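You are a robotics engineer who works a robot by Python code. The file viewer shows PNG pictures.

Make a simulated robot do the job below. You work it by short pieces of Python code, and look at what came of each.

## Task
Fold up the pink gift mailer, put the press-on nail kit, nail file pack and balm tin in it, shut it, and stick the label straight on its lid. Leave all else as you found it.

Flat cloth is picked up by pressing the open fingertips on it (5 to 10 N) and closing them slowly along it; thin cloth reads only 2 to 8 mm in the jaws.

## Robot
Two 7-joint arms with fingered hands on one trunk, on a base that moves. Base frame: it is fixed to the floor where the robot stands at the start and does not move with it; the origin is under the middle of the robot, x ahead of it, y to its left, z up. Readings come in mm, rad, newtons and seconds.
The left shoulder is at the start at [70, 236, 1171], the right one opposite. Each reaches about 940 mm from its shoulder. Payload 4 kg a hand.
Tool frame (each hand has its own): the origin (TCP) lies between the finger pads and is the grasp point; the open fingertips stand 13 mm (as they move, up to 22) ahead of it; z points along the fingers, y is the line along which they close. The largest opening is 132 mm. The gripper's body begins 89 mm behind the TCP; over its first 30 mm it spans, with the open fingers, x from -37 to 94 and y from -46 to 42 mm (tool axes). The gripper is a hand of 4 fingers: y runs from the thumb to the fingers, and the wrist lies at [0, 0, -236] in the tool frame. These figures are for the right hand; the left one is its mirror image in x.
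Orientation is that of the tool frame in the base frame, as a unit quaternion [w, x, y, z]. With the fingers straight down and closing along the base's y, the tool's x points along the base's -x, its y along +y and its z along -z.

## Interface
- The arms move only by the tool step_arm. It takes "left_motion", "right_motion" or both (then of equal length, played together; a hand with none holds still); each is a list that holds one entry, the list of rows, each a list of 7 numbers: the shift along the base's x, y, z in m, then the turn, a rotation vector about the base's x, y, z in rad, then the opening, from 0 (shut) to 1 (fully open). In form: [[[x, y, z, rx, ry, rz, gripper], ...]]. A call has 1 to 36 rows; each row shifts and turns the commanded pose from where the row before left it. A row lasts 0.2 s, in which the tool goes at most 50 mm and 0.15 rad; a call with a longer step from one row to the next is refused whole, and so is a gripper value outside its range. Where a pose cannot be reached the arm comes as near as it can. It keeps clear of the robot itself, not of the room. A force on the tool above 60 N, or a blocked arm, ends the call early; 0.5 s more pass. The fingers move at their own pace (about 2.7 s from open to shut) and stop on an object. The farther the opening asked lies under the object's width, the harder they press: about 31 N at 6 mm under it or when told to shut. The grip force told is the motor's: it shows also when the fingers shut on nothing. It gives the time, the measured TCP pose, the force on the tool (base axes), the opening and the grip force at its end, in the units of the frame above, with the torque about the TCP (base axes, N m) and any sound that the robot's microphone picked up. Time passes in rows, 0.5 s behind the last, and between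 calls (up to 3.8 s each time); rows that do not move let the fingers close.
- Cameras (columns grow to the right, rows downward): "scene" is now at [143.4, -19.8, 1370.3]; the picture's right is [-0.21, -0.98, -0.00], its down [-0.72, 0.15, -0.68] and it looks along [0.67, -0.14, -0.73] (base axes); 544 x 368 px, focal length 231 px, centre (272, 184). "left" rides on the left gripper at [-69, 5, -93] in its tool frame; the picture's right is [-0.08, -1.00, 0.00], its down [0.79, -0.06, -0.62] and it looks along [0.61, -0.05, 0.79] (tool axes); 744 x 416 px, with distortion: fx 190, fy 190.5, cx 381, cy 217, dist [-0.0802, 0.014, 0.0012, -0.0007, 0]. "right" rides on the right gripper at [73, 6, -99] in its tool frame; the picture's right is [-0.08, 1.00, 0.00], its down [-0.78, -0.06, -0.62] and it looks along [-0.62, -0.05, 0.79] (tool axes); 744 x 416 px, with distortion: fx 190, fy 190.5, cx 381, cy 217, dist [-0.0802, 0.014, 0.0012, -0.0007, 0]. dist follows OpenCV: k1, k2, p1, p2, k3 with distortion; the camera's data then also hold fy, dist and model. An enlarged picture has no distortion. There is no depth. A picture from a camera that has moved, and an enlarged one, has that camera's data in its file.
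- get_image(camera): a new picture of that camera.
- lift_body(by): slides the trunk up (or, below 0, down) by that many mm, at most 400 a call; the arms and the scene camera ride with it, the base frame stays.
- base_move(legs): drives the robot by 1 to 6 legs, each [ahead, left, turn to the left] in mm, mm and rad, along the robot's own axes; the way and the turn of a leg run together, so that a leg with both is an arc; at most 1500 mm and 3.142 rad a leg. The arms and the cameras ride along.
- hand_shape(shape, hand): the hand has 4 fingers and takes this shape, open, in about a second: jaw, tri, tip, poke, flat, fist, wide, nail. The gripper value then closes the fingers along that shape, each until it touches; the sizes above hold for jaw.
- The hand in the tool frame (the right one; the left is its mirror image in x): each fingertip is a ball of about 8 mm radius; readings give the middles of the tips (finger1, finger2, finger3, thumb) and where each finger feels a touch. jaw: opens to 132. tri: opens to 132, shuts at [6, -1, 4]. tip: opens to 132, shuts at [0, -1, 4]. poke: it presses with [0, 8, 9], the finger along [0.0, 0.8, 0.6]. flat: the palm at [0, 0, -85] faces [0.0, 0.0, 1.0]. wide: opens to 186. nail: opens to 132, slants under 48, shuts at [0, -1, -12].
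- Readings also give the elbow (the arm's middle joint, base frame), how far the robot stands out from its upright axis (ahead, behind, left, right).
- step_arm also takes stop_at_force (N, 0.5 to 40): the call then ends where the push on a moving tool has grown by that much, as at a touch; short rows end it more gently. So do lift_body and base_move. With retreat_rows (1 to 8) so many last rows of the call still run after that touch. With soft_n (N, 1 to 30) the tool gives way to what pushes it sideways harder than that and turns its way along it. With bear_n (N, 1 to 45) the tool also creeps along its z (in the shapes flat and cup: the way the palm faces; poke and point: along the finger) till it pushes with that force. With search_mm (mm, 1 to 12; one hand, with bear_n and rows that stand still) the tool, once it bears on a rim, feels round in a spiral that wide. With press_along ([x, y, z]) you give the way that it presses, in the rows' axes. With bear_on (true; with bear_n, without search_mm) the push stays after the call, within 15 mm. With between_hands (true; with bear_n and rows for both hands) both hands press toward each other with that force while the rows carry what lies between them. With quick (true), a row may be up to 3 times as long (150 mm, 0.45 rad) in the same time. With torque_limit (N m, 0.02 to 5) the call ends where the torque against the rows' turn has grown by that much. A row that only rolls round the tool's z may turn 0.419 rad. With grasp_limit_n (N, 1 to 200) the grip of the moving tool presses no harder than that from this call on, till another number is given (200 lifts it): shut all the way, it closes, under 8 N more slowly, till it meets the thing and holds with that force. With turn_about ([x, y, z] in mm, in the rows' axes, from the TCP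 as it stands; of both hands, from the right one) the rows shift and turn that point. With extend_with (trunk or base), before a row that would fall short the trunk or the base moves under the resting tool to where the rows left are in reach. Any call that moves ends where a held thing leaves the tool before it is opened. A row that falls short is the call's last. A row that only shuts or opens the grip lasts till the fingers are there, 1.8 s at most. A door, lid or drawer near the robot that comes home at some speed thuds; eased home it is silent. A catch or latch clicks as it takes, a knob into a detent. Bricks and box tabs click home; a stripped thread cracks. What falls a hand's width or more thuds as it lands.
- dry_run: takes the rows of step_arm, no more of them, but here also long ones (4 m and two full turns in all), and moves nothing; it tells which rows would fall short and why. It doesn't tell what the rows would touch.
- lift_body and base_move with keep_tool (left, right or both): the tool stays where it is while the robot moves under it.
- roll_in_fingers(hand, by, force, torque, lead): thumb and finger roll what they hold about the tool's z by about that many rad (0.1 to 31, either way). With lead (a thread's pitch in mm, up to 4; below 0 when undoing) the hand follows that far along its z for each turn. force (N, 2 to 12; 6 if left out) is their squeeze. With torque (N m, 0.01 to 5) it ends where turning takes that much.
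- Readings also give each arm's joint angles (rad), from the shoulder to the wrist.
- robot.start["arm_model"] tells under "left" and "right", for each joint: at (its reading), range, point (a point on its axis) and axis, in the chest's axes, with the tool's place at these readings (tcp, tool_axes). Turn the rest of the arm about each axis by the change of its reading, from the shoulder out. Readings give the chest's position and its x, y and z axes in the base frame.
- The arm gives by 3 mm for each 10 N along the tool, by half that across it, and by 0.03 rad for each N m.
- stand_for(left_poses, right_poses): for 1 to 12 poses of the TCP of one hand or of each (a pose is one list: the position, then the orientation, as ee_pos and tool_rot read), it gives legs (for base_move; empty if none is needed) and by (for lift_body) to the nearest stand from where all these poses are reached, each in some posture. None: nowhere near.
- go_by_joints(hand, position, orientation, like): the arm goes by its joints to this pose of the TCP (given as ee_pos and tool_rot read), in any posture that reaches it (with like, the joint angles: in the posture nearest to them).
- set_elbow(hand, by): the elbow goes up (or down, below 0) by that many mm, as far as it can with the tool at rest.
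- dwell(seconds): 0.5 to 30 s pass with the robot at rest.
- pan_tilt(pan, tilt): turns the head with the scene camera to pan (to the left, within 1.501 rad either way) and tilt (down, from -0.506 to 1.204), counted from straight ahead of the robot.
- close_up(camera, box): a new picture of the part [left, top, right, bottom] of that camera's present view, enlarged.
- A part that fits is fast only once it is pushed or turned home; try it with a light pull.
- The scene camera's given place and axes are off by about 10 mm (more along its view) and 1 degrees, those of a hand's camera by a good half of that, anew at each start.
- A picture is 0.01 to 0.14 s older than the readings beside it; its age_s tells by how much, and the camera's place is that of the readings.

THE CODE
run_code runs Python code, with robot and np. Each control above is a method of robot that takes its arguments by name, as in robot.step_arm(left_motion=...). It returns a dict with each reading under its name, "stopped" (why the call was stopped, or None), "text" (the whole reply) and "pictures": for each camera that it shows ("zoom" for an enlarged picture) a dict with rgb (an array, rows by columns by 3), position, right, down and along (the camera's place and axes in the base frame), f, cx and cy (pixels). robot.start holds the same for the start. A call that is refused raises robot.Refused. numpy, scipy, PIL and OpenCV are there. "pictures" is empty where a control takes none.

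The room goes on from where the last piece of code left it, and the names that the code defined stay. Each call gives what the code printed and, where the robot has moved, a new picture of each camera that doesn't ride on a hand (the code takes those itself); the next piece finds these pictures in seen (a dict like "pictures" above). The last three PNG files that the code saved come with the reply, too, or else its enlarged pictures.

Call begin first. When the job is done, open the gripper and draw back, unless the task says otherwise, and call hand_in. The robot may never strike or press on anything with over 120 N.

Request:
begin()

```text
The code runs in /workdir/runs/start0.
time: 0.0
left_ee_pos: [478.9, 78.7, 1003.9]
left_tool_rot: [-0.001, 0.0, 1.0, 0.001]
left_force: [-0.2, -0.8, -0.1]
left_ft_torque: [-0.02, 0.0, -0.02]
left_width: 131.7
left_gripper_force: 0.0
left_shape: jaw
left_fingertips: [[-23.0, 73.6, 5.0], [-0.3, 74.1, 5.5], [23.1, 73.8, 5.5], [0.5, -76.1, 4.4]]
left_joint angles: [2.08, 0.41, -1.754, 1.866, -1.461, 0.449, -1.705]
left_elbow: [363.0, 345.6, 1329.1]
right_ee_pos: [577.5, -359.0, 910.9]
right_tool_rot: [-0.001, 0.0, 1.0, 0.0]
right_force: [-0.5, -0.7, -0.4]
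right_ft_torque: [0.02, 0.03, -0.02]
right_width: 132.1
right_gripper_force: 0.1
right_shape: jaw
right_fingertips: [[22.4, 74.1, 4.8], [-0.2, 73.4, 5.0], [-23.1, 74.3, 4.5], [-0.3, -75.2, 4.5]]
right_joint angles: [1.925, 0.834, -1.965, 1.489, -1.463, 0.243, 0.621]
right_elbow: [312.2, -475.2, 1247.7]
trunk travel left (down, up): [-650.0, 290.0]
robot x, y, heading: [-3.5, -0.3, 0.001]
stands out: [631.0, 288.0, 410.0, 554.0]
chest position: [3.9, -1.7, 1171.3]
chest axes: [[1.0, 0.0, -0.0039], [0.0, 1.0, 0.0009], [0.0039, -0.0009, 1.0]]
head pan, tilt: [-0.208, 0.819]
at 0 s; pictures: scene
```

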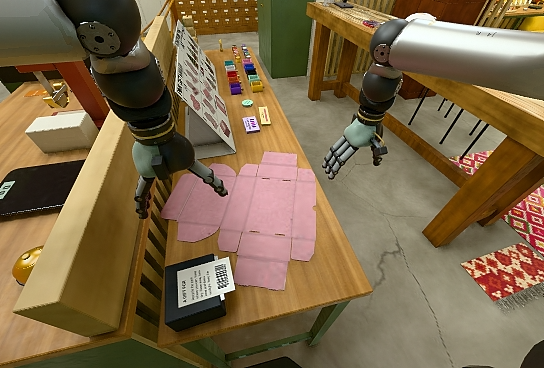

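```python
print(robot.start.keys())
print(robot.start['arm_model'])
from PIL import Image
def save(p,name):
    Image.fromarray(p['rgb']).save(name)
r=robot.close_up(camera='scene',box=[150,130,340,310]); p=r['pictures']['zoom']; print({k:v for k,v in p.items() if k!='rgb'},p['rgb'].shape); save(p,'a.png')
r=robot.close_up(camera='scene',box=[160,20,320,160]); p=r['pictures']['zoom']; save(p,'b.png')
r=robot.close_up(camera='scene',box=[150,240,270,340]); p=r['pictures']['zoom']; save(p,'c.png')
```

```text
dict_keys(['stopped', 'text', 'time', 'left_ee_pos', 'left_tool_rot', 'left_force', 'left_ft_torque', 'left_width', 'left_gripper_force', 'left_shape', 'left_fingertips', 'left_joint angles', 'left_elbow', 'right_ee_pos', 'right_tool_rot', 'right_force', 'right_ft_torque', 'right_width', 'right_gripper_force', 'right_shape', 'right_fingertips', 'right_joint angles', 'right_elbow', 'trunk travel left (down, up)', 'robot x, y, heading', 'stands out', 'chest position', 'chest axes', 'head pan, tilt', 'pictures', 'arm_model'])
{'left': {'at': [2.07991, 0.41103, -1.75371, 1.86541, -1.46084, 0.44942, -1.70484], 'range': [[-1.15192, 2.96706], [-0.40143, 2.56563], [-2.56563, 2.56563], [0.03491, 2.51327], [-1.46608, 1.46608], [-2.00713, 2.00713], [-3.00197, 3.00197]], 'point': [[65.5, 163.3, 0.4], [65.5, 236.6, 0.3], [148.7, 278.3, 47.2], [356.5, 347.2, 157.5], [435.1, 76.8, 144.2], [469.4, 81.3, 73.7], [469.8, 81.3, 18.7]], 'axis': [[0.0, -1.0, 0.0009], [-0.4907, 0.0008, 0.8713], [-0.7988, -0.3999, -0.4495], [0.4192, 0.1659, -0.8926], [-0.8897, -0.1209, -0.4403], [-0.1339, 0.991, -0.0016], [-0.0067, 0.0007, 1.0]], 'slides': [False, False, False, False, False, False, False], 'tcp': [471.0, 81.2, -162.6], 'tool_axes': [[-1.0, -0.0002, -0.0067], [-0.0002, 1.0, -0.0007], [0.0067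, -0.0007, -1.0]]}, 'right': {'at': [1.92562, 0.83514, -1.96542, 1.48911, -1.46206, 0.2433, 0.62116], 'range': [[-1.15192, 2.96706], [-0.40143, 2.56563], [-2.56563, 2.56563], [0.03491, 2.51327], [-1.46608, 1.46608], [-2.00713, 2.00713], [-3.00197, 3.00197]], 'point': [[65.5, -161.2, 0.7], [65.5, -234.4, 0.8], [131.0, -311.7, 25.4], [308.1, -472.4, 79.0], [556.8, -341.2, 58.5], [568.3, -356.7, -17.6], [568.6, -356.7, -72.6]], 'axis': [[0.0, -1.0, 0.0009], [0.351, -0.0009, -0.9364], [0.6284, -0.7411, 0.2363], [-0.0571, 0.2589, 0.9642], [0.563, -0.7892, 0.2453], [0.8134, 0.5816, 0.0046], [0.0064, -0.0011, -1.0]], 'slides': [False, False, False, False, False, False, False], 'tcp': [569.8, -356.9, -253.9], 'tool_axes': [[-1.0, 0.0004, -0.0064], [0.0004, 1.0, -0.0011], [0.0064, -0.0011, -1.0]]}}
{'position': array([ 143.4,  -19.8, 1370.3]), 'right': array([-2.060e-01, -9.785e-01, -1.000e-04]), 'down': array([-0.7168,  0.151 , -0.6807]), 'along': array([ 0.6661, -0.1402, -0.7326]), 'f': 472.4, 'cx': 327.2, 'cy': 110.4, 'age_s': 0.099} (368, 544, 3)
at 0 s; pictures: a.png, b.png, c.png
```

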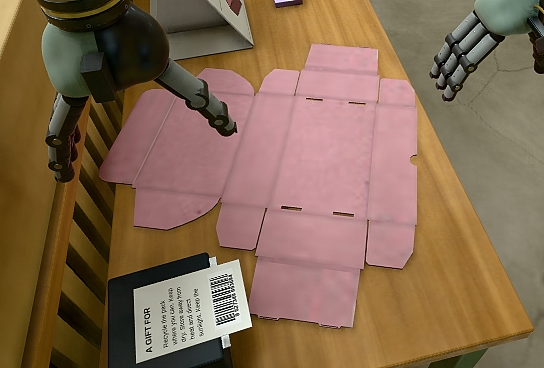

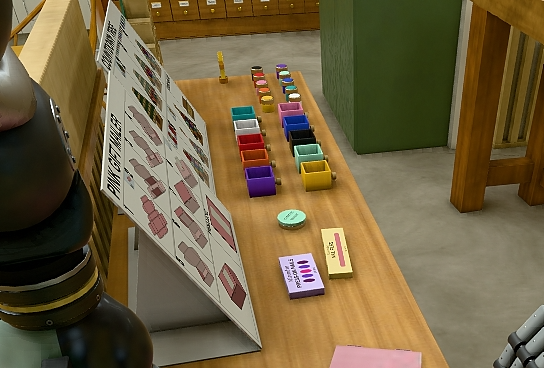

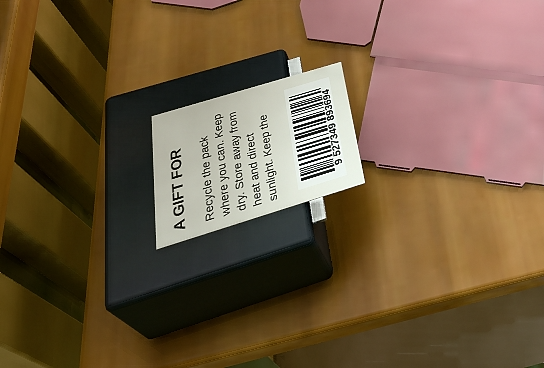

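```python
r=robot.close_up(camera='scene',box=[165,20,255,160]); p=r['pictures']['zoom']; save(p,'a.png')
r=robot.get_image(camera='left'); p=r['pictures']['left']; save(p,'b.png');print({k:v for k,v in p.items() if k!='rgb'})
r=robot.get_image(camera='right'); p=r['pictures']['right']; save(p,'c.png');print({k:v for k,v in p.items() if k!='rgb'})
```

```text
{'position': array([ 548.1,   83.7, 1097.8]), 'right': array([ 0.0762, -0.9971, -0.0014]), 'down': array([-0.7837, -0.0608,  0.6181]), 'along': array([-0.6164, -0.0459, -0.7861]), 'f': 190.0, 'cx': 381.0, 'cy': 217.0, 'fy': 190.5, 'dist': array([-0.0802,  0.014 ,  0.0012, -0.0007,  0.    ]), 'model': 'radial', 'age_s': 0.085}
{'position': array([ 504.9, -354. , 1009.9]), 'right': array([0.0777, 0.997 , 0.0017]), 'down': array([ 0.7853, -0.0622,  0.6161]), 'along': array([ 0.6143, -0.0465, -0.7877]), 'f': 190.0, 'cx': 381.0, 'cy': 217.0, 'fy': 190.5, 'dist': array([-0.0802,  0.014 ,  0.0012, -0.0007,  0.    ]), 'model': 'radial', 'age_s': 0.079}
at 0 s; pictures: a.png, b.png, c.png
```

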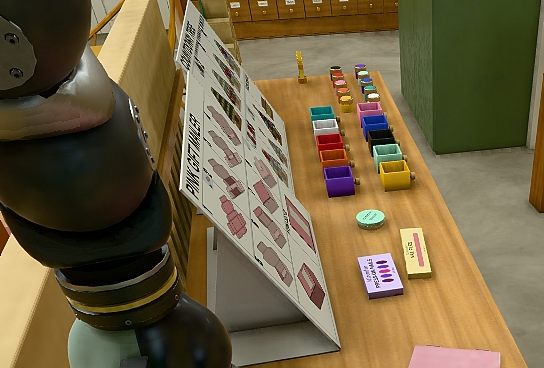

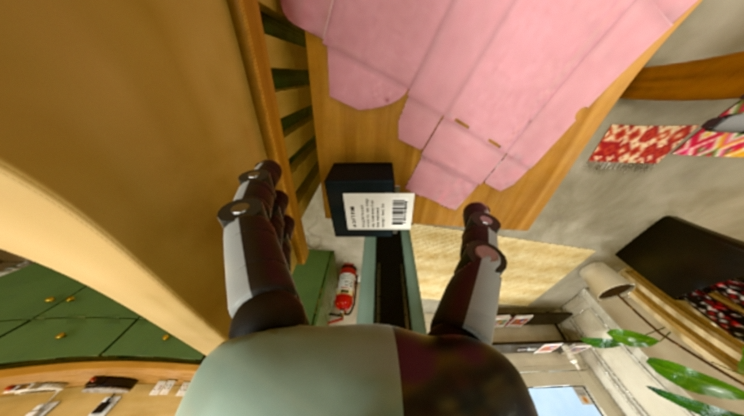

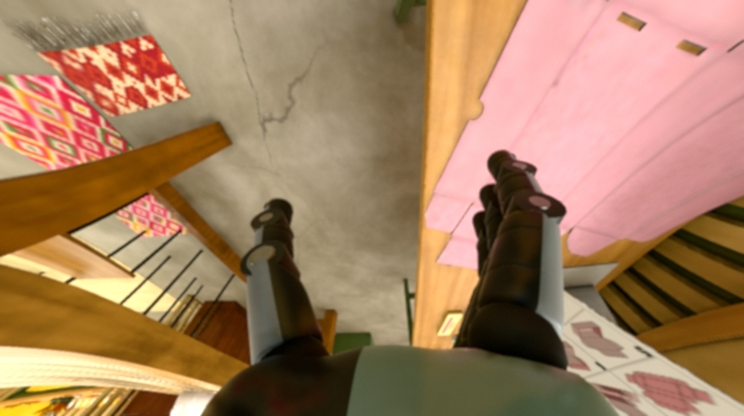

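```python
import cv2, time
from scipy.spatial.transform import Rotation as Rot
np.set_printoptions(precision=3,suppress=True,linewidth=150)
def ray(p,u,v):
    if 'dist' in p and p['dist'] is not None:
        K=np.array([[p['f'],0,p['cx']],[0,p.get('fy',p['f']),p['cy']],[0,0,1.]])
        q=cv2.undistortPointsIter(np.array([[[u,v]]],float),K,np.array(p['dist'],float),None,None,(3,100,1e-9))[0,0]
    else: q=((u-p['cx'])/p['f'],(v-p['cy'])/p['f'])
    d=np.array(p['along'])+q[0]*np.array(p['right'])+q[1]*np.array(p['down'])
    return np.array(p['position'],float),d/np.linalg.norm(d)
def onz(p,u,v,z):
    o,d=ray(p,u,v); return o+d*(z-o[2])/d[2]
def tri(*obs):
    A=np.zeros((3,3));b=np.zeros(3);L=[]
    for p,u,v in obs:
        o,d=ray(p,u,v);M=np.eye(3)-np.outer(d,d);A+=M;b+=M@o;L.append((o,M))
    x=np.linalg.solve(A,b);return x,[round(float(np.linalg.norm(M@(x-o))),1) for o,M in L]
def proj(p,X):
    X=np.atleast_2d(np.array(X,float))-np.array(p['position'])
    c=np.stack([X@p['right'],X@p['down'],X@p['along']],1)
    x=c[:,0]/c[:,2];y=c[:,1]/c[:,2]
    if 'dist' in p and p['dist'] is not None:
        k1,k2,p1,p2,k3=p['dist'];r2=x*x+y*y;s=1+k1*r2+k2*r2*r2+k3*r2**3
        x,y=x*s+2*p1*x*y+p2*(r2+2*x*x),y*s+p1*(r2+2*y*y)+2*p2*x*y
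    return np.stack([p['cx']+p['f']*x,p['cy']+p.get('fy',p['f'])*y],1)
def img(c): return robot.get_image(camera=c)['pictures'][c]
def zoom(c,box): return robot.close_up(camera=c,box=[int(b) for b in box])['pictures']['zoom']
S0=robot.start['pictures']['scene'];L0=img('left');R0=img('right')
print(tri((S0,285,234),(R0,631,21),(L0,495,143)))
print(tri((S0,254,232),(R0,691,47),(L0,462,123)))
print(tri((S0,316,208),(R0,475,108),(L0,583,113)))
print(tri((S0,373,291),(L0,529,229)))
ims=[]
for pan,tilt in [(-1.3,0.7),(-0.6,0.5),(0.6,0.6),(1.4,0.7)]:
    r=robot.pan_tilt(pan=pan,tilt=tilt); p=r['pictures'].get('scene') or img('scene'); ims.append(p)
Image.fromarray(np.vstack([np.hstack([ims[0]['rgb'],ims[1]['rgb']]),np.hstack([ims[2]['rgb'],ims[3]['rgb']])])).save('a.png')
r=robot.pan_tilt(pan=-0.5,tilt=1.0)
print(r['text'])
```

```text
(array([ 474.886, -122.441,  778.883]), [7.2, 1.6, 7.8])
(array([500.11 , -46.054, 778.255]), [5.7, 4.3, 4.8])
(array([ 541.364, -247.993,  778.379]), [7.5, 3.8, 7.6])
(array([ 281.687, -302.604,  768.591]), [3.3, 3.3])
time: 8.8
left_ee_pos: [478.8, 78.6, 1003.7]
left_tool_rot: [-0.001, 0.0, 1.0, 0.001]
left_force: [-0.5, 0.1, 0.1]
left_ft_torque: [0.03, -0.02, -0.01]
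left_width: 131.7
left_gripper_force: 0.1
left_shape: jaw
left_fingertips: [[-23.0, 73.6, 5.0], [-0.3, 74.1, 5.5], [23.1, 73.8, 5.5], [0.5, -76.1, 4.4]]
left_joint angles: [2.079, 0.41, -1.754, 1.864, -1.461, 0.45, -1.705]
left_elbow: [363.0, 345.6, 1329.1]
right_ee_pos: [578.0, -358.7, 910.7]
right_tool_rot: [-0.001, 0.0, 1.0, 0.001]
right_force: [-0.1, -0.7, 0.5]
right_ft_torque: [-0.02, 0.0, 0.02]
right_width: 132.1
right_gripper_force: 0.0
right_shape: jaw
right_fingertips: [[22.4, 74.1, 4.8], [-0.2, 73.4, 5.0], [-23.1, 74.3, 4.5], [-0.3, -75.2, 4.5]]
right_joint angles: [1.925, 0.833, -1.965, 1.485, -1.463, 0.244, 0.62]
right_elbow: [311.2, -471.5, 1247.9]
trunk travel left (down, up): [-650.0, 290.0]
robot x, y, heading: [-3.5, -0.3, 0.001]
stands out: [632.0, 288.0, 410.0, 554.0]
chest position: [3.9, -1.7, 1171.3]
chest axes: [[1.0, 0.0, -0.0039], [0.0, 1.0, 0.0009], [0.0039, -0.0009, 1.0]]
head pan, tilt: [-0.497, 1.002]
at 9 s; pictures: scene, a.png
```

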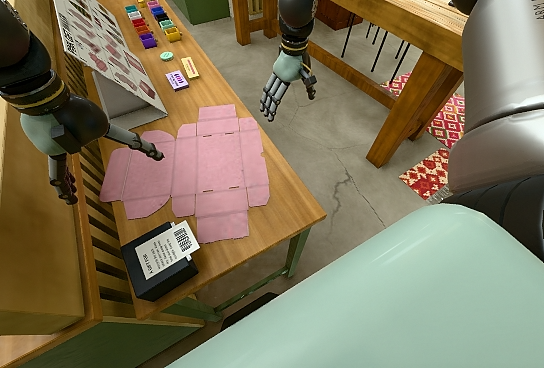

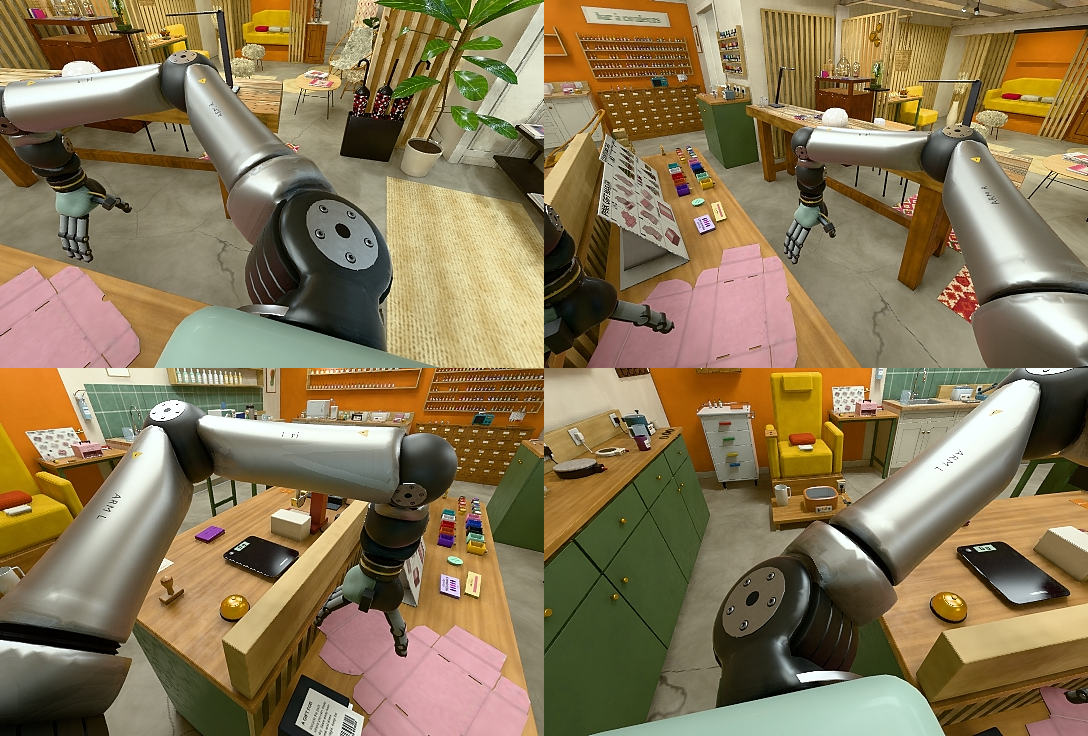

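```python
def topview(p,z,x0,x1,y0,y1,s=1.5,grid=50):
    # picture: right = +x, up = +y
    xs=np.arange(x0,x1,1/s); ys=np.arange(y1,y0,-1/s)
    X,Y=np.meshgrid(xs,ys);P=np.stack([X.ravel(),Y.ravel(),np.full(X.size,z)],1)
    uv=proj(p,P); bad=((P-p['position'])@p['along'])<=1
    uv[bad]=-10
    uv=uv.reshape(X.shape+(2,)).astype(np.float32)
    im=cv2.remap(p['rgb'],uv[...,0],uv[...,1],cv2.INTER_CUBIC).copy()
    if grid:
        for x in range(int(np.ceil(x0/grid))*grid,int(x1),grid):
            c=int((x-x0)*s); cv2.line(im,(c,0),(c,8),(0,255,255),1); cv2.putText(im,str(x),(c-12,20),0,0.35,(0,255,255),1)
            for y in range(int(np.ceil(y0/grid))*grid,int(y1),grid):
                cv2.drawMarker(im,(c,int((y1-y)*s)),(0,120,255),cv2.MARKER_CROSS,5,1)
        for y in range(int(np.ceil(y0/grid))*grid,int(y1),grid):
            c=int((y1-y)*s); cv2.putText(im,str(y),(0,c+4),0,0.35,(0,255,255),1)
    return im
robot.pan_tilt(pan=-0.2,tilt=0.9)
S1=img('scene')
Z1=zoom('scene',[140,100,370,320])
Image.fromarray(topview(Z1,776,240,900,-340,260,1.5)).save('a.png')
Image.fromarray(topview(ims[1],0,-200,3000,-2000,400,0.3,200)).save('b.png')
Image.fromarray(topview(ims[0],0,-1500,1700,-2200,200,0.3,200)).save('c.png')
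```

```text
at 10 s; pictures: scene, a.png, b.png, c.png
```

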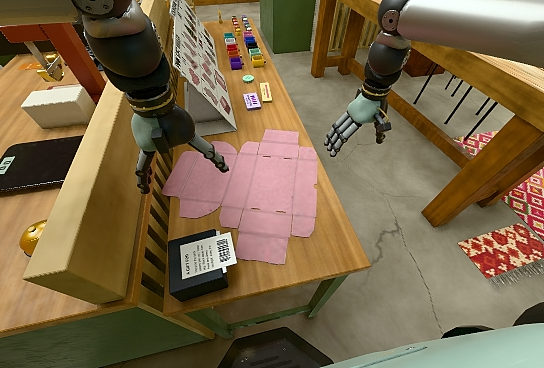

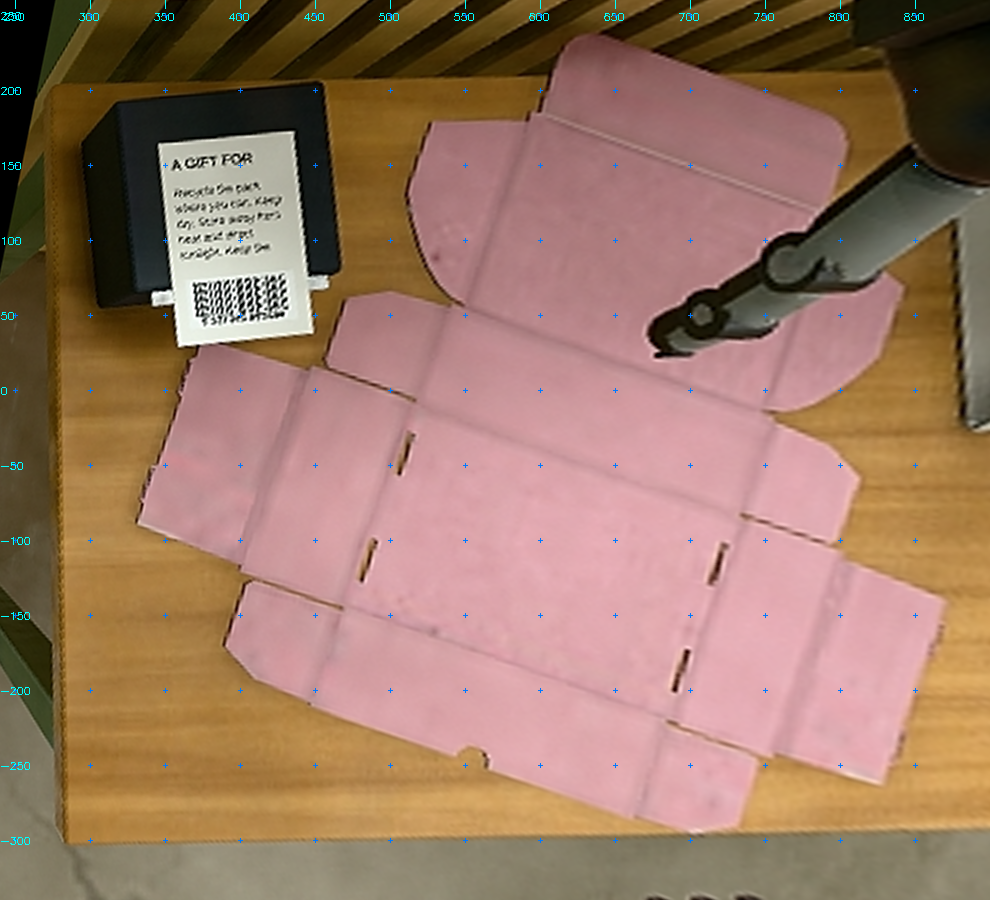

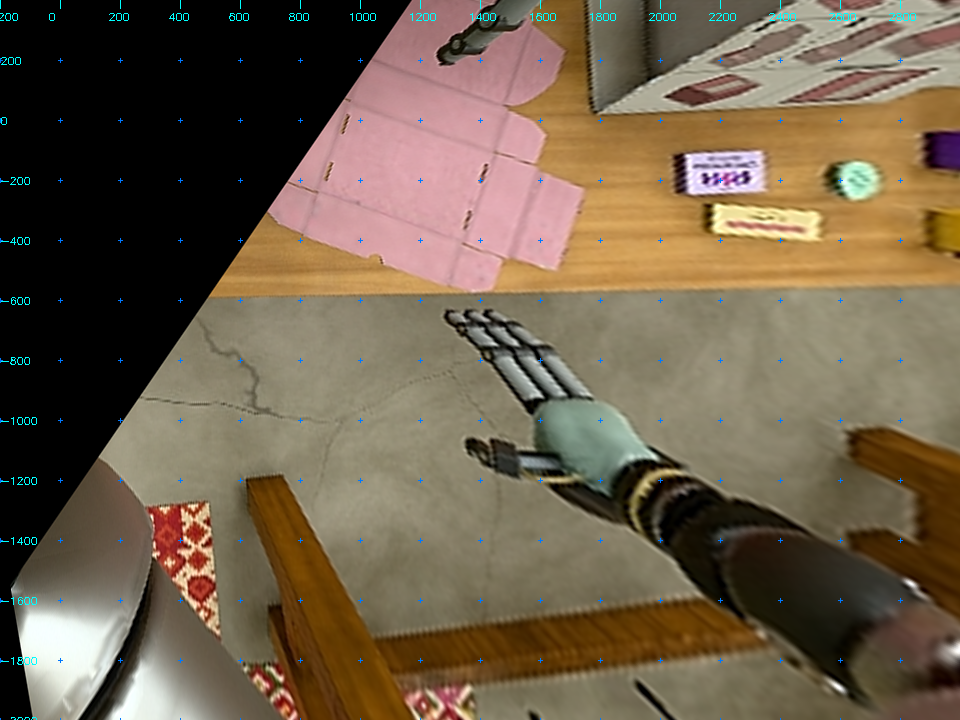

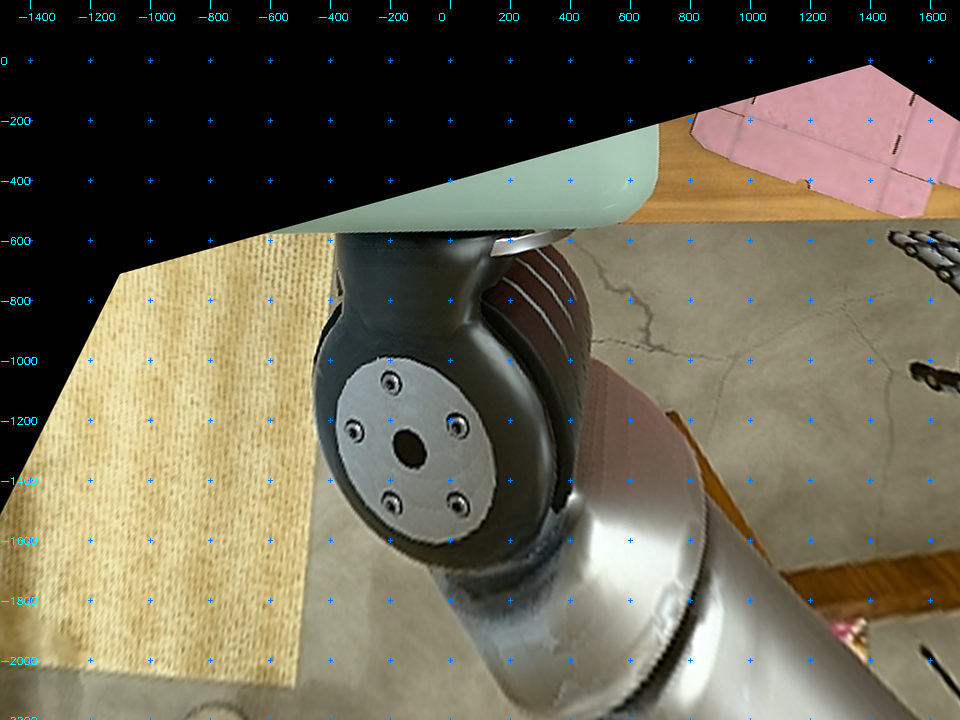

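```python
ST=dict(robot.start); G={'left':1.0,'right':1.0}
def upd(r):
    for k,v in r.items():
        if k!='pictures': ST[k]=v
    return r
def q2R(q): return Rot.from_quat([q[1],q[2],q[3],q[0]]).as_matrix()
def R2q(R):
    q=Rot.from_matrix(R).as_quat(); return [float(q[3]),float(q[0]),float(q[1]),float(q[2])]
def pos(h): return np.array(ST[h+'_ee_pos'],float)
def rot(h): return q2R(ST[h+'_tool_rot'])
def unit(v): v=np.array(v,float); return v/np.linalg.norm(v)
def frame(z,y):
    z=unit(z); y=np.array(y,float); y=unit(y-z*(y@z)); return np.stack([np.cross(y,z),y,z],1)
def seg(p0,R0,p1,R1,g0,g1,n):
    dp=(np.array(p1,float)-p0)/n/1000; dr=Rot.from_matrix(R1@R0.T).as_rotvec()/n
    return [[*map(float,dp),*map(float,dr),float(g0+(g1-g0)*(i+1)/n)] for i in range(n)]
def nrows(p0,R0,p1,R1,v,w):
    return int(max(1,np.ceil(np.linalg.norm(np.array(p1,float)-p0)/v),np.ceil(np.linalg.norm(Rot.from_matrix(R1@R0.T).as_rotvec())/w)))
def brief(hs=('left','right')):
    for h in hs:
        print(' ',h,'p',pos(h),'z',rot(h)[:,2],'y',rot(h)[:,1],'F',ST[h+'_force'],'w',ST[h+'_width'],'gf',ST[h+'_gripper_force'])
def notes(r):
    known=('time','left_','right_','trunk travel','robot x','stands out','chest','head pan')
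    for l in r['text'].split('\n'):
        if l.strip() and (not l.startswith(known) or 'touch' in l): print('  !',l)
def plan(ways,v=35,w=0.12):
    # ways: {hand:[(p,R,g),...]} equal length; None = keep
    cur={h:(pos(h),rot(h),G[h]) for h in ways}; rows={h:[] for h in ways}
    for i in range(len(list(ways.values())[0])):
        tg={}
        for h in ways:
            t=tuple(ways[h][i])+(None,)*(3-len(ways[h][i]))
            tg[h]=tuple(cur[h][k] if t[k] is None else (np.array(t[k],float) if k<2 else t[k]) for k in range(3))
        n=max(nrows(cur[h][0],cur[h][1],tg[h][0],tg[h][1],v,w) for h in ways)
        for h in ways:
            rows[h]+=seg(cur[h][0],cur[h][1],tg[h][0],tg[h][1],cur[h][2],tg[h][2],n); cur[h]=tg[h]
    return rows,cur
def play(rows,quiet=False,**kw):
    N=len(list(rows.values())[0]); r=None
    for i in range(0,N,36):
        r=upd(robot.step_arm(**{h+'_motion':[rows[h][i:i+36]] for h in rows},**kw))
        for h in rows: G[h]=rows[h][i:i+36][-1][6]
        notes(r)
        if r['stopped']: print('  STOPPED',r['stopped']); break
    if not quiet: brief(list(rows))
    return r
def go(ways,v=35,w=0.12,quiet=False,**kw):
    rows,cur=plan(ways,v,w); r=play(rows,quiet,**kw)
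    for h in ways:
        e=np.linalg.norm(pos(h)-cur[h][0]); a=np.linalg.norm(Rot.from_matrix(rot(h)@cur[h][1].T).as_rotvec())
        if e>4 or a>0.04: print('  off target',h,pos(h)-cur[h][0],round(a,3))
    return r
def mv(h,p=None,R=None,g=None,**kw): return go({h:[(p,R,g)]},**kw)
def rel(h,d,**kw): return mv(h,pos(h)+np.array(d,float),**kw)
def dry(ways,v=45,w=0.14):
    rows,cur=plan(ways,v,w)
    r=robot.dry_run(**{h+'_motion':[rows[h]] for h in rows}); print(r['text']); return r
upd(robot.dwell(seconds=0.5))
r=go({'left':[([430,100,1130],None)],'right':[([430,-220,1100],None)]})
print(r['text'])
```

```text
  ! left joints allow a turn about the tool's z of: [1.396, -4.712]
  ! right joints allow a turn about the tool's z of: [1.745, -4.189]
  left p [ 427.7  101.2 1130.6] z [ 0.  0. -1.] y [0. 1. 0.] F [0.5, 0.5, -0.5] w 131.7 gf 0.0
  right p [ 428.9 -219.1 1101.2] z [ 0.    -0.002 -1.   ] y [ 0.     1.    -0.002] F [-0.3, -0.2, 0.4] w 132.1 gf 0.0
time: 12.6
left_ee_pos: [427.7, 101.2, 1130.6]
left_tool_rot: [0.0, 0.0, 1.0, 0.0]
left_force: [0.5, 0.5, -0.5]
left_ft_torque: [0.0, -0.01, -0.01]
left_width: 131.7
left_gripper_force: 0.0
left_shape: jaw
left_fingertips: [[-23.0, 73.6, 5.0], [-0.3, 74.1, 5.5], [23.1, 73.8, 5.5], [0.5, -76.1, 4.4]]
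left_joint angles: [2.599, 0.414, -1.995, 1.934, -1.281, 0.874, -1.696]
left_elbow: [249.4, 353.3, 1445.7]
right_ee_pos: [428.9, -219.1, 1101.2]
right_tool_rot: [0.0, 0.0, 1.0, -0.001]
right_force: [-0.3, -0.2, 0.4]
right_ft_torque: [0.01, -0.01, 0.0]
right_width: 132.1
right_gripper_force: 0.0
right_shape: jaw
right_fingertips: [[22.4, 74.1, 4.8], [-0.2, 73.4, 5.0], [-23.1, 74.3, 4.5], [-0.3, -75.2, 4.5]]
right_joint angles: [2.684, 0.67, -2.206, 2.07, -1.325, 0.782, 1.22]
right_elbow: [212.9, -433.6, 1419.3]
left joints allow a turn about the tool's z of: [1.396, -4.712]
right joints allow a turn about the tool's z of: [1.745, -4.189]
trunk travel left (down, up): [-650.0, 290.0]
robot x, y, heading: [-3.6, -0.3, 0.001]
stands out: [529.0, 288.0, 422.0, 512.0]
chest position: [2.7, -0.3, 1169.9]
chest axes: [[1.0, 0.0, -0.0019], [0.0, 1.0, 0.0], [0.0019, 0.0, 1.0]]
head pan, tilt: [-0.199, 0.901]
at 13 s; pictures: scene
```

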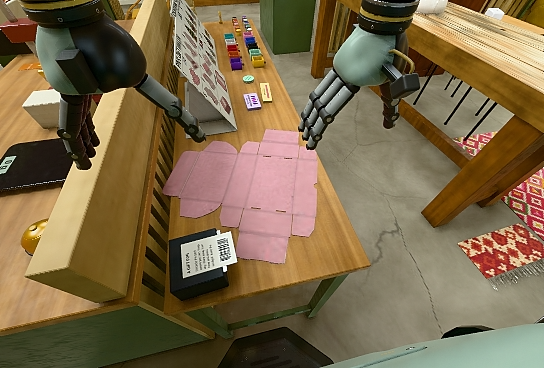

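```python
def notes(r):
    known=('time','left_','right_','trunk travel','robot x','stands out','chest','head pan','left joints allow','right joints allow')
    for l in r['text'].split('\n'):
        if l.strip() and (not l.startswith(known) or 'touch' in l): print('  !',l)
def base(legs,**kw):
    r=upd(robot.base_move(legs=legs,**kw)); notes(r); print('base',ST['robot x, y, heading'],r['stopped']); return r
base([[0,-700,0]])
base([[0,0,np.pi/2]])
upd(robot.pan_tilt(pan=-1.3,tilt=1.0)); save(img('scene'),'a.png')
upd(robot.pan_tilt(pan=-0.6,tilt=0.9))
```

```text
base [-1.8, -703.6, -0.001] None
base [-0.4, -698.0, 1.573] None
at 24 s; pictures: scene, a.png
```

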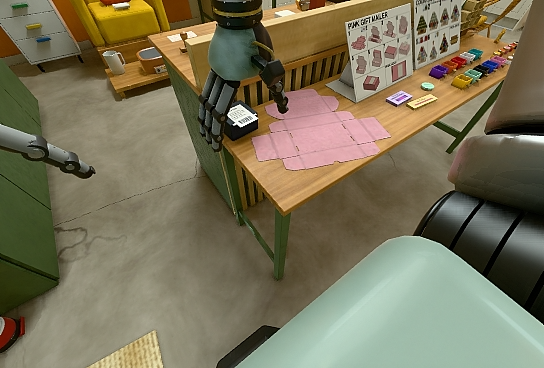

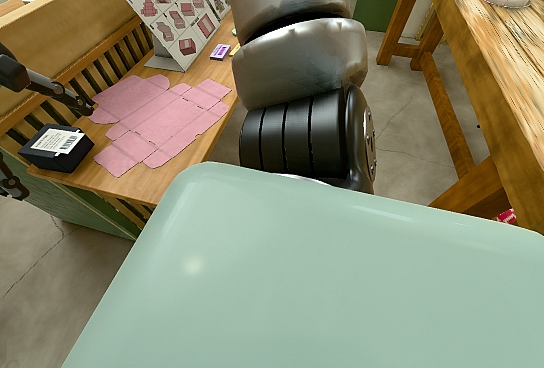

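```python
base([[35,0,0],[0,-1050,0]])
upd(robot.pan_tilt(pan=0,tilt=0.6)); S=img('scene')
```

```text
base [1067.4, -664.3, 1.566] None
at 32 s; pictures: scene
```

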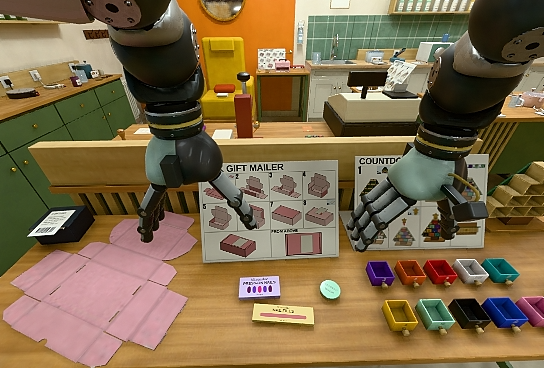

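```python
rel('left',[-170,0,0])
save(zoom('scene',[195,155,345,265]),'a.png')
def big(p,name,s=2): Image.fromarray(p['rgb']).resize((int(p['rgb'].shape[1]*s),int(p['rgb'].shape[0]*s)),Image.LANCZOS).save(name)
big(zoom('scene',[197,168,275,232]),'b.png')
big(zoom('scene',[262,168,340,232]),'c.png')
```

```text
left p [ 795.2 -234.4 1132.9] z [ 0.  0. -1.] y [-1.     0.006  0.   ] F [0.0, -1.0, -0.1] w 131.8 gf 0.1
at 34 s; pictures: scene, a.png, b.png, c.png
```

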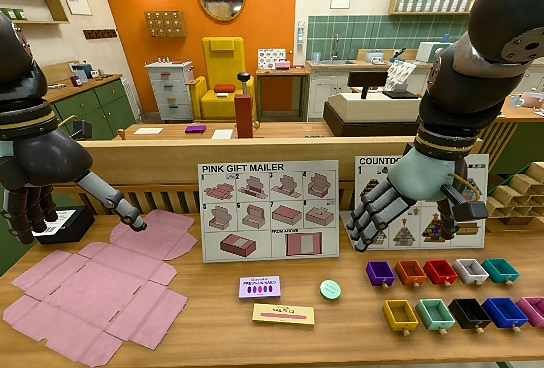

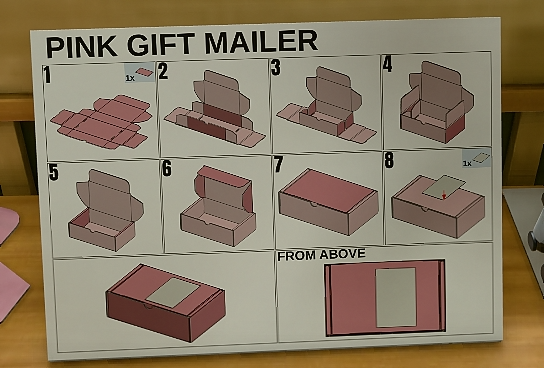

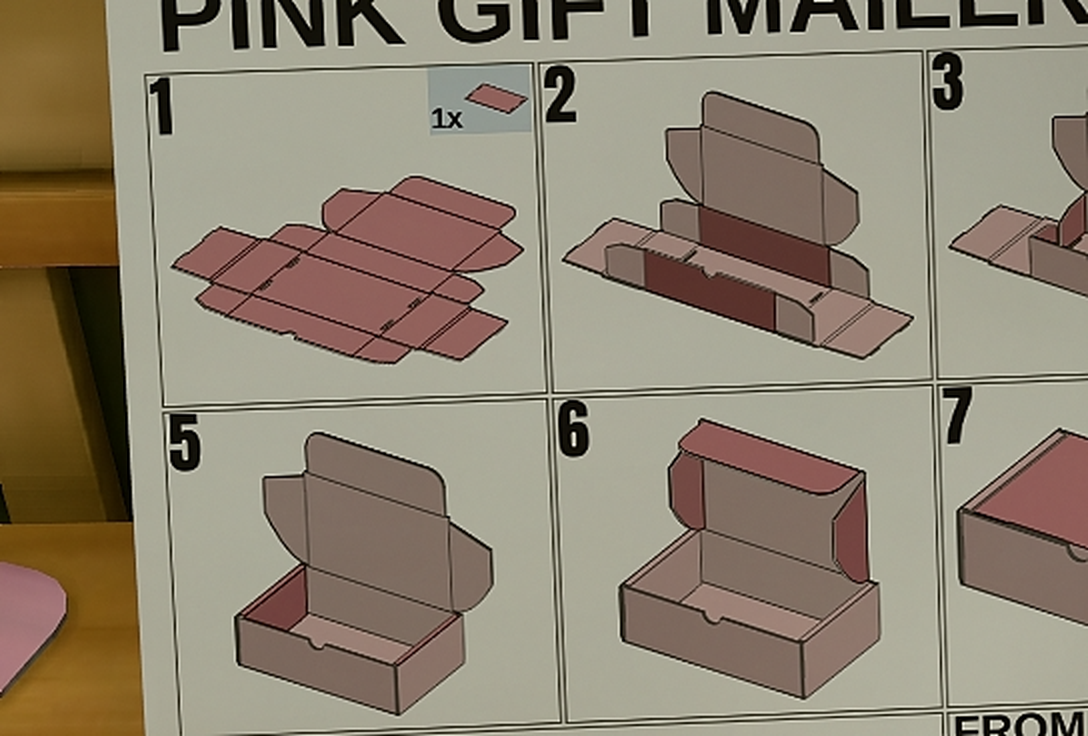

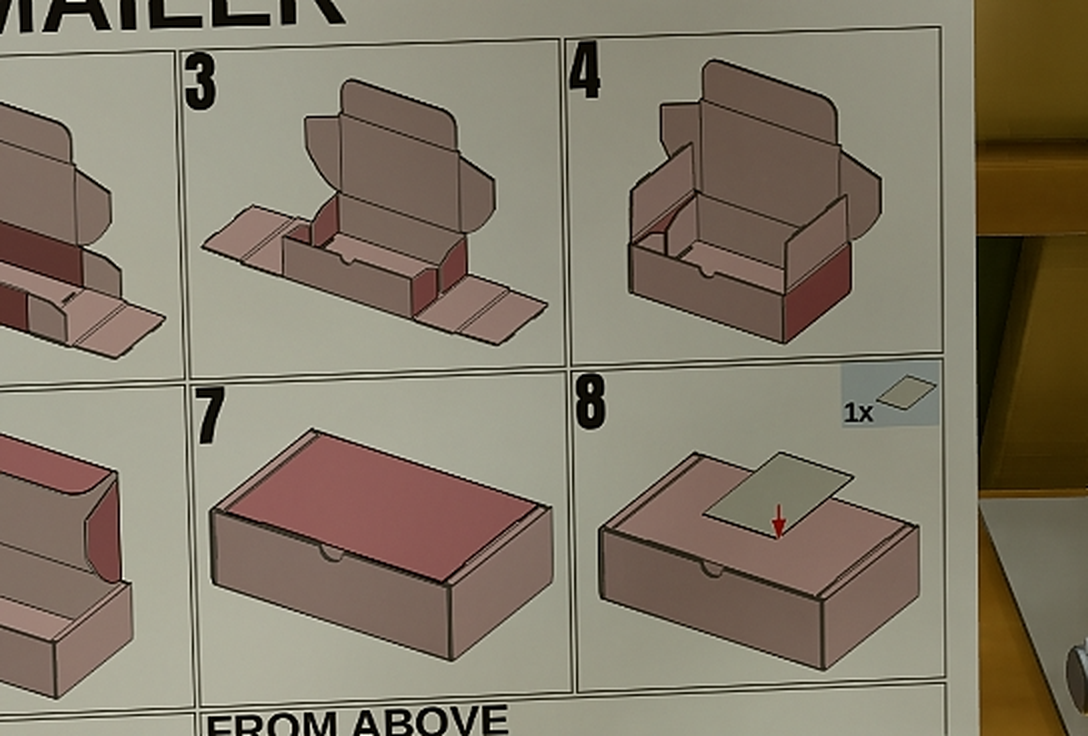

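```python
big(zoom('scene',[265,222,340,262]),'a.png')
big(zoom('scene',[200,222,275,265]),'b.png')
ZI=zoom('scene',[230,268,350,335]);big(ZI,'c.png')
for n,(u,v) in {'kit':(259,286),'file':(283,313),'tin':(330,288)}.items(): print(n,onz(S,u,v,795))
```

```text
kit [1034.788 -140.656  795.   ]
file [1097.867 -214.049  795.   ]
tin [1230.249 -148.152  795.   ]
at 34 s; pictures: a.png, b.png, c.png
```

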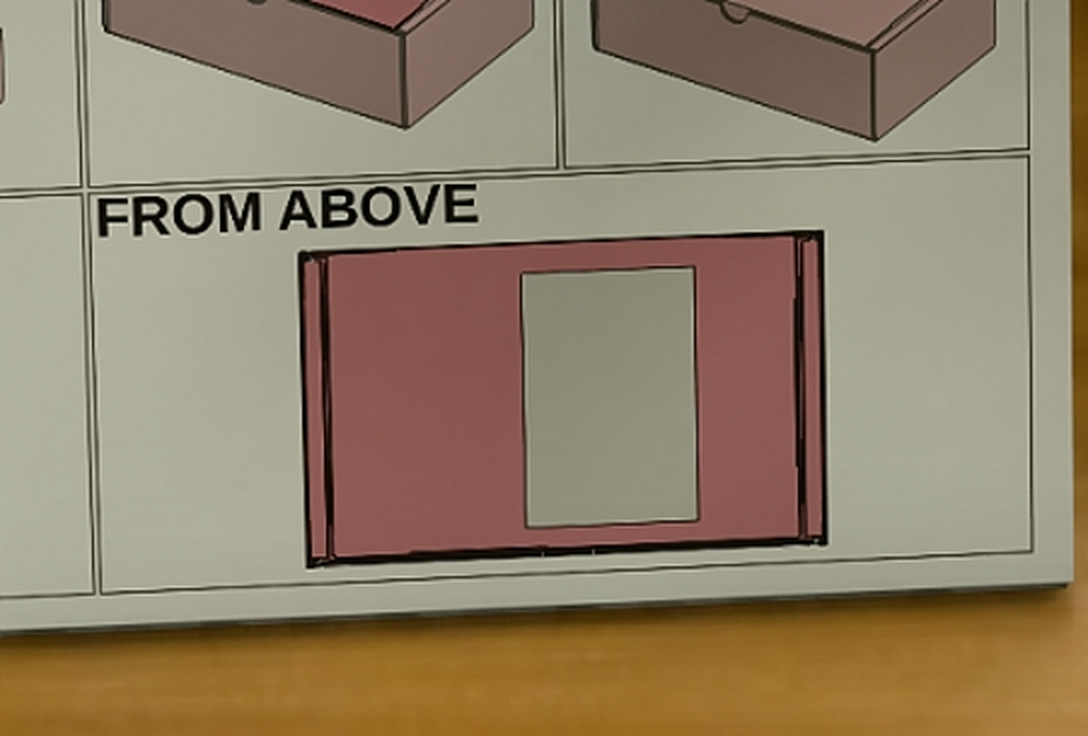

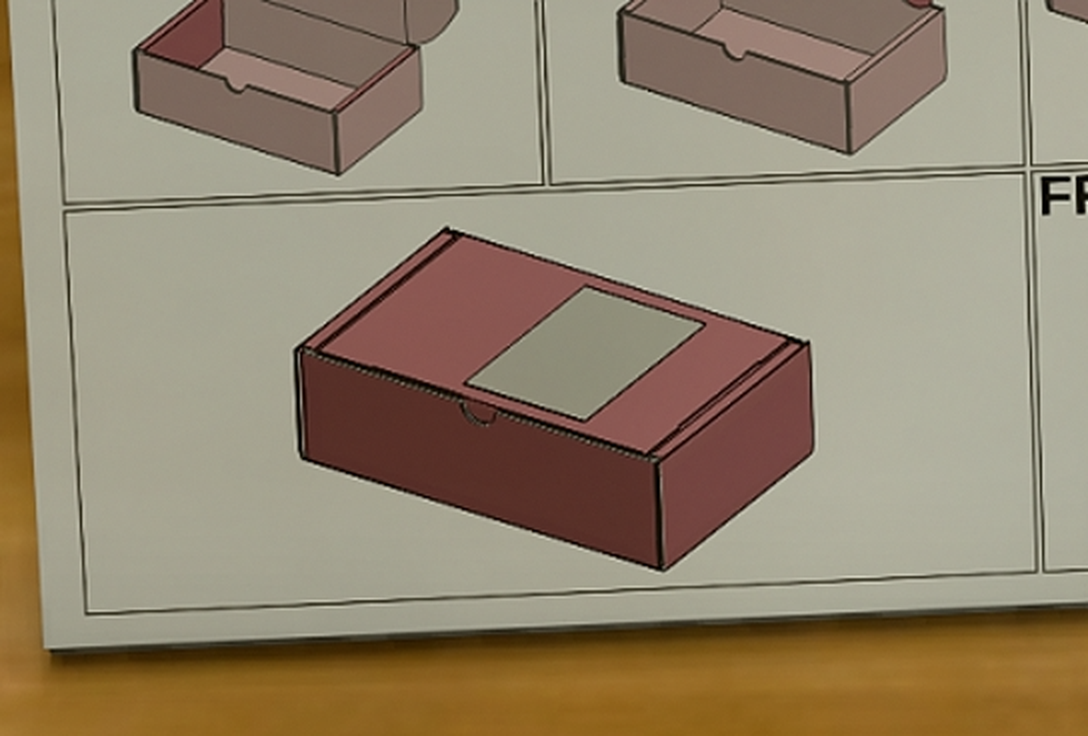

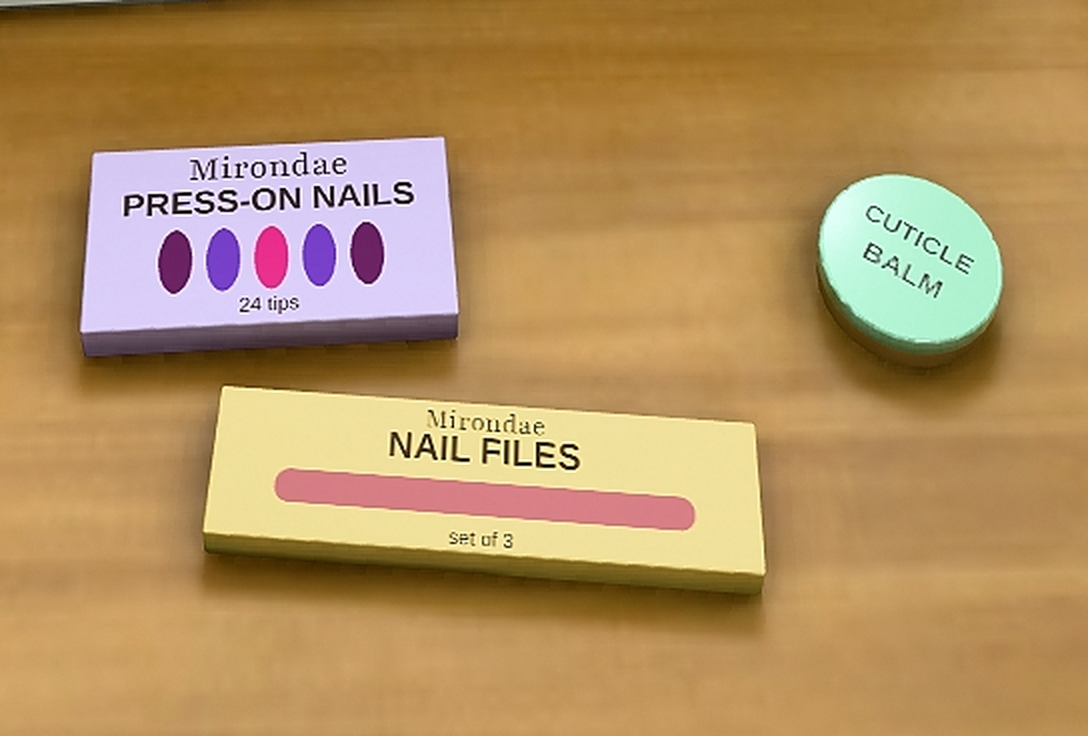

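```python
ZI0=ZI; S_items=S
go({'left':[([770,-300,1130],None)],'right':[([1370,-300,1130],None)]})
base([[0,470,0]])
upd(robot.pan_tilt(pan=0,tilt=0.85)); S=img('scene')
print({k:v for k,v in S.items() if k!='rgb'})
big(zoom('scene',[150,130,400,330]),'a.png')
print(ST['text'])
```

```text
! left hand out of reach, approached as far as the arm can: row 4 (row 4: joint 1, 5 at its end (1 is at the shoulder); short by 12.0 mm and 0.0 rad)
  ! right hand out of reach, approached as far as the arm can: row 4 (row 4: joint 1, 5 at its end (1 is at the shoulder); short by 11.0 mm and 0.0 rad)
  left p [ 775.9 -290.2 1131. ] z [ 0.  0. -1.] y [-1.     0.006  0.   ] F [-0.4, 0.3, -0.5] w 131.8 gf 0.1
  right p [1361.  -293.9 1128.2] z [-0.    -0.003 -1.   ] y [-1.     0.003 -0.   ] F [-0.2, 0.3, 0.9] w 132.1 gf 0.0
  off target left [5.9 9.8 1. ] 0.0
  off target right [-9.   6.1 -1.8] 0.002
base [598.1, -660.3, 1.569] None
{'position': array([ 596.3, -520.7, 1367.2]), 'right': array([ 1.   , -0.001, -0.   ]), 'down': array([-0.001, -0.752, -0.659]), 'along': array([ 0.   ,  0.659, -0.752]), 'f': 231.1, 'cx': 272.0, 'cy': 184.0, 'age_s': 0.103}
time: 39.9
left_ee_pos: [304.3, -290.9, 1129.6]
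left_tool_rot: [-0.001, -0.707, 0.707, 0.0]
left_force: [-0.1, -0.3, 0.1]
left_ft_torque: [0.02, 0.03, -0.02]
left_width: 131.8
left_gripper_force: 0.1
left_shape: jaw
left_fingertips: [[-23.0, 73.6, 5.0], [-0.3, 74.1, 5.5], [23.1, 73.8, 5.5], [0.5, -76.1, 4.4]]
left_joint angles: [2.965, 0.826, -2.374, 2.178, -1.459, 0.867, -2.115]
left_elbow: [122.2, -525.6, 1413.4]
right_ee_pos: [890.2, -290.6, 1128.5]
right_tool_rot: [-0.002, -0.706, 0.708, -0.001]
right_force: [0.1, -0.7, -0.6]
right_ft_torque: [0.01, -0.01, 0.02]
right_width: 132.1
right_gripper_force: 0.0
right_shape: jaw
right_fingertips: [[22.4, 74.1, 4.8], [-0.2, 73.4, 5.0], [-23.1, 74.3, 4.5], [-0.3, -75.2, 4.5]]
right_joint angles: [2.953, 0.841, -2.358, 2.182, -1.475, 0.859, 1.025]
right_elbow: [1077.0, -521.7, 1409.7]
trunk travel left (down, up): [-649.0, 291.0]
robot x, y, heading: [597.9, -660.3, 1.569]
stands out: [472.0, 288.0, 557.0, 560.0]
chest position: [596.1, -659.6, 1169.9]
chest axes: [[0.0006, 1.0, -0.0021], [-1.0, 0.0006, 0.0001], [0.0001, 0.0021, 1.0]]
head pan, tilt: [0.0, 0.85]
at 40 s; pictures: scene, a.png
```

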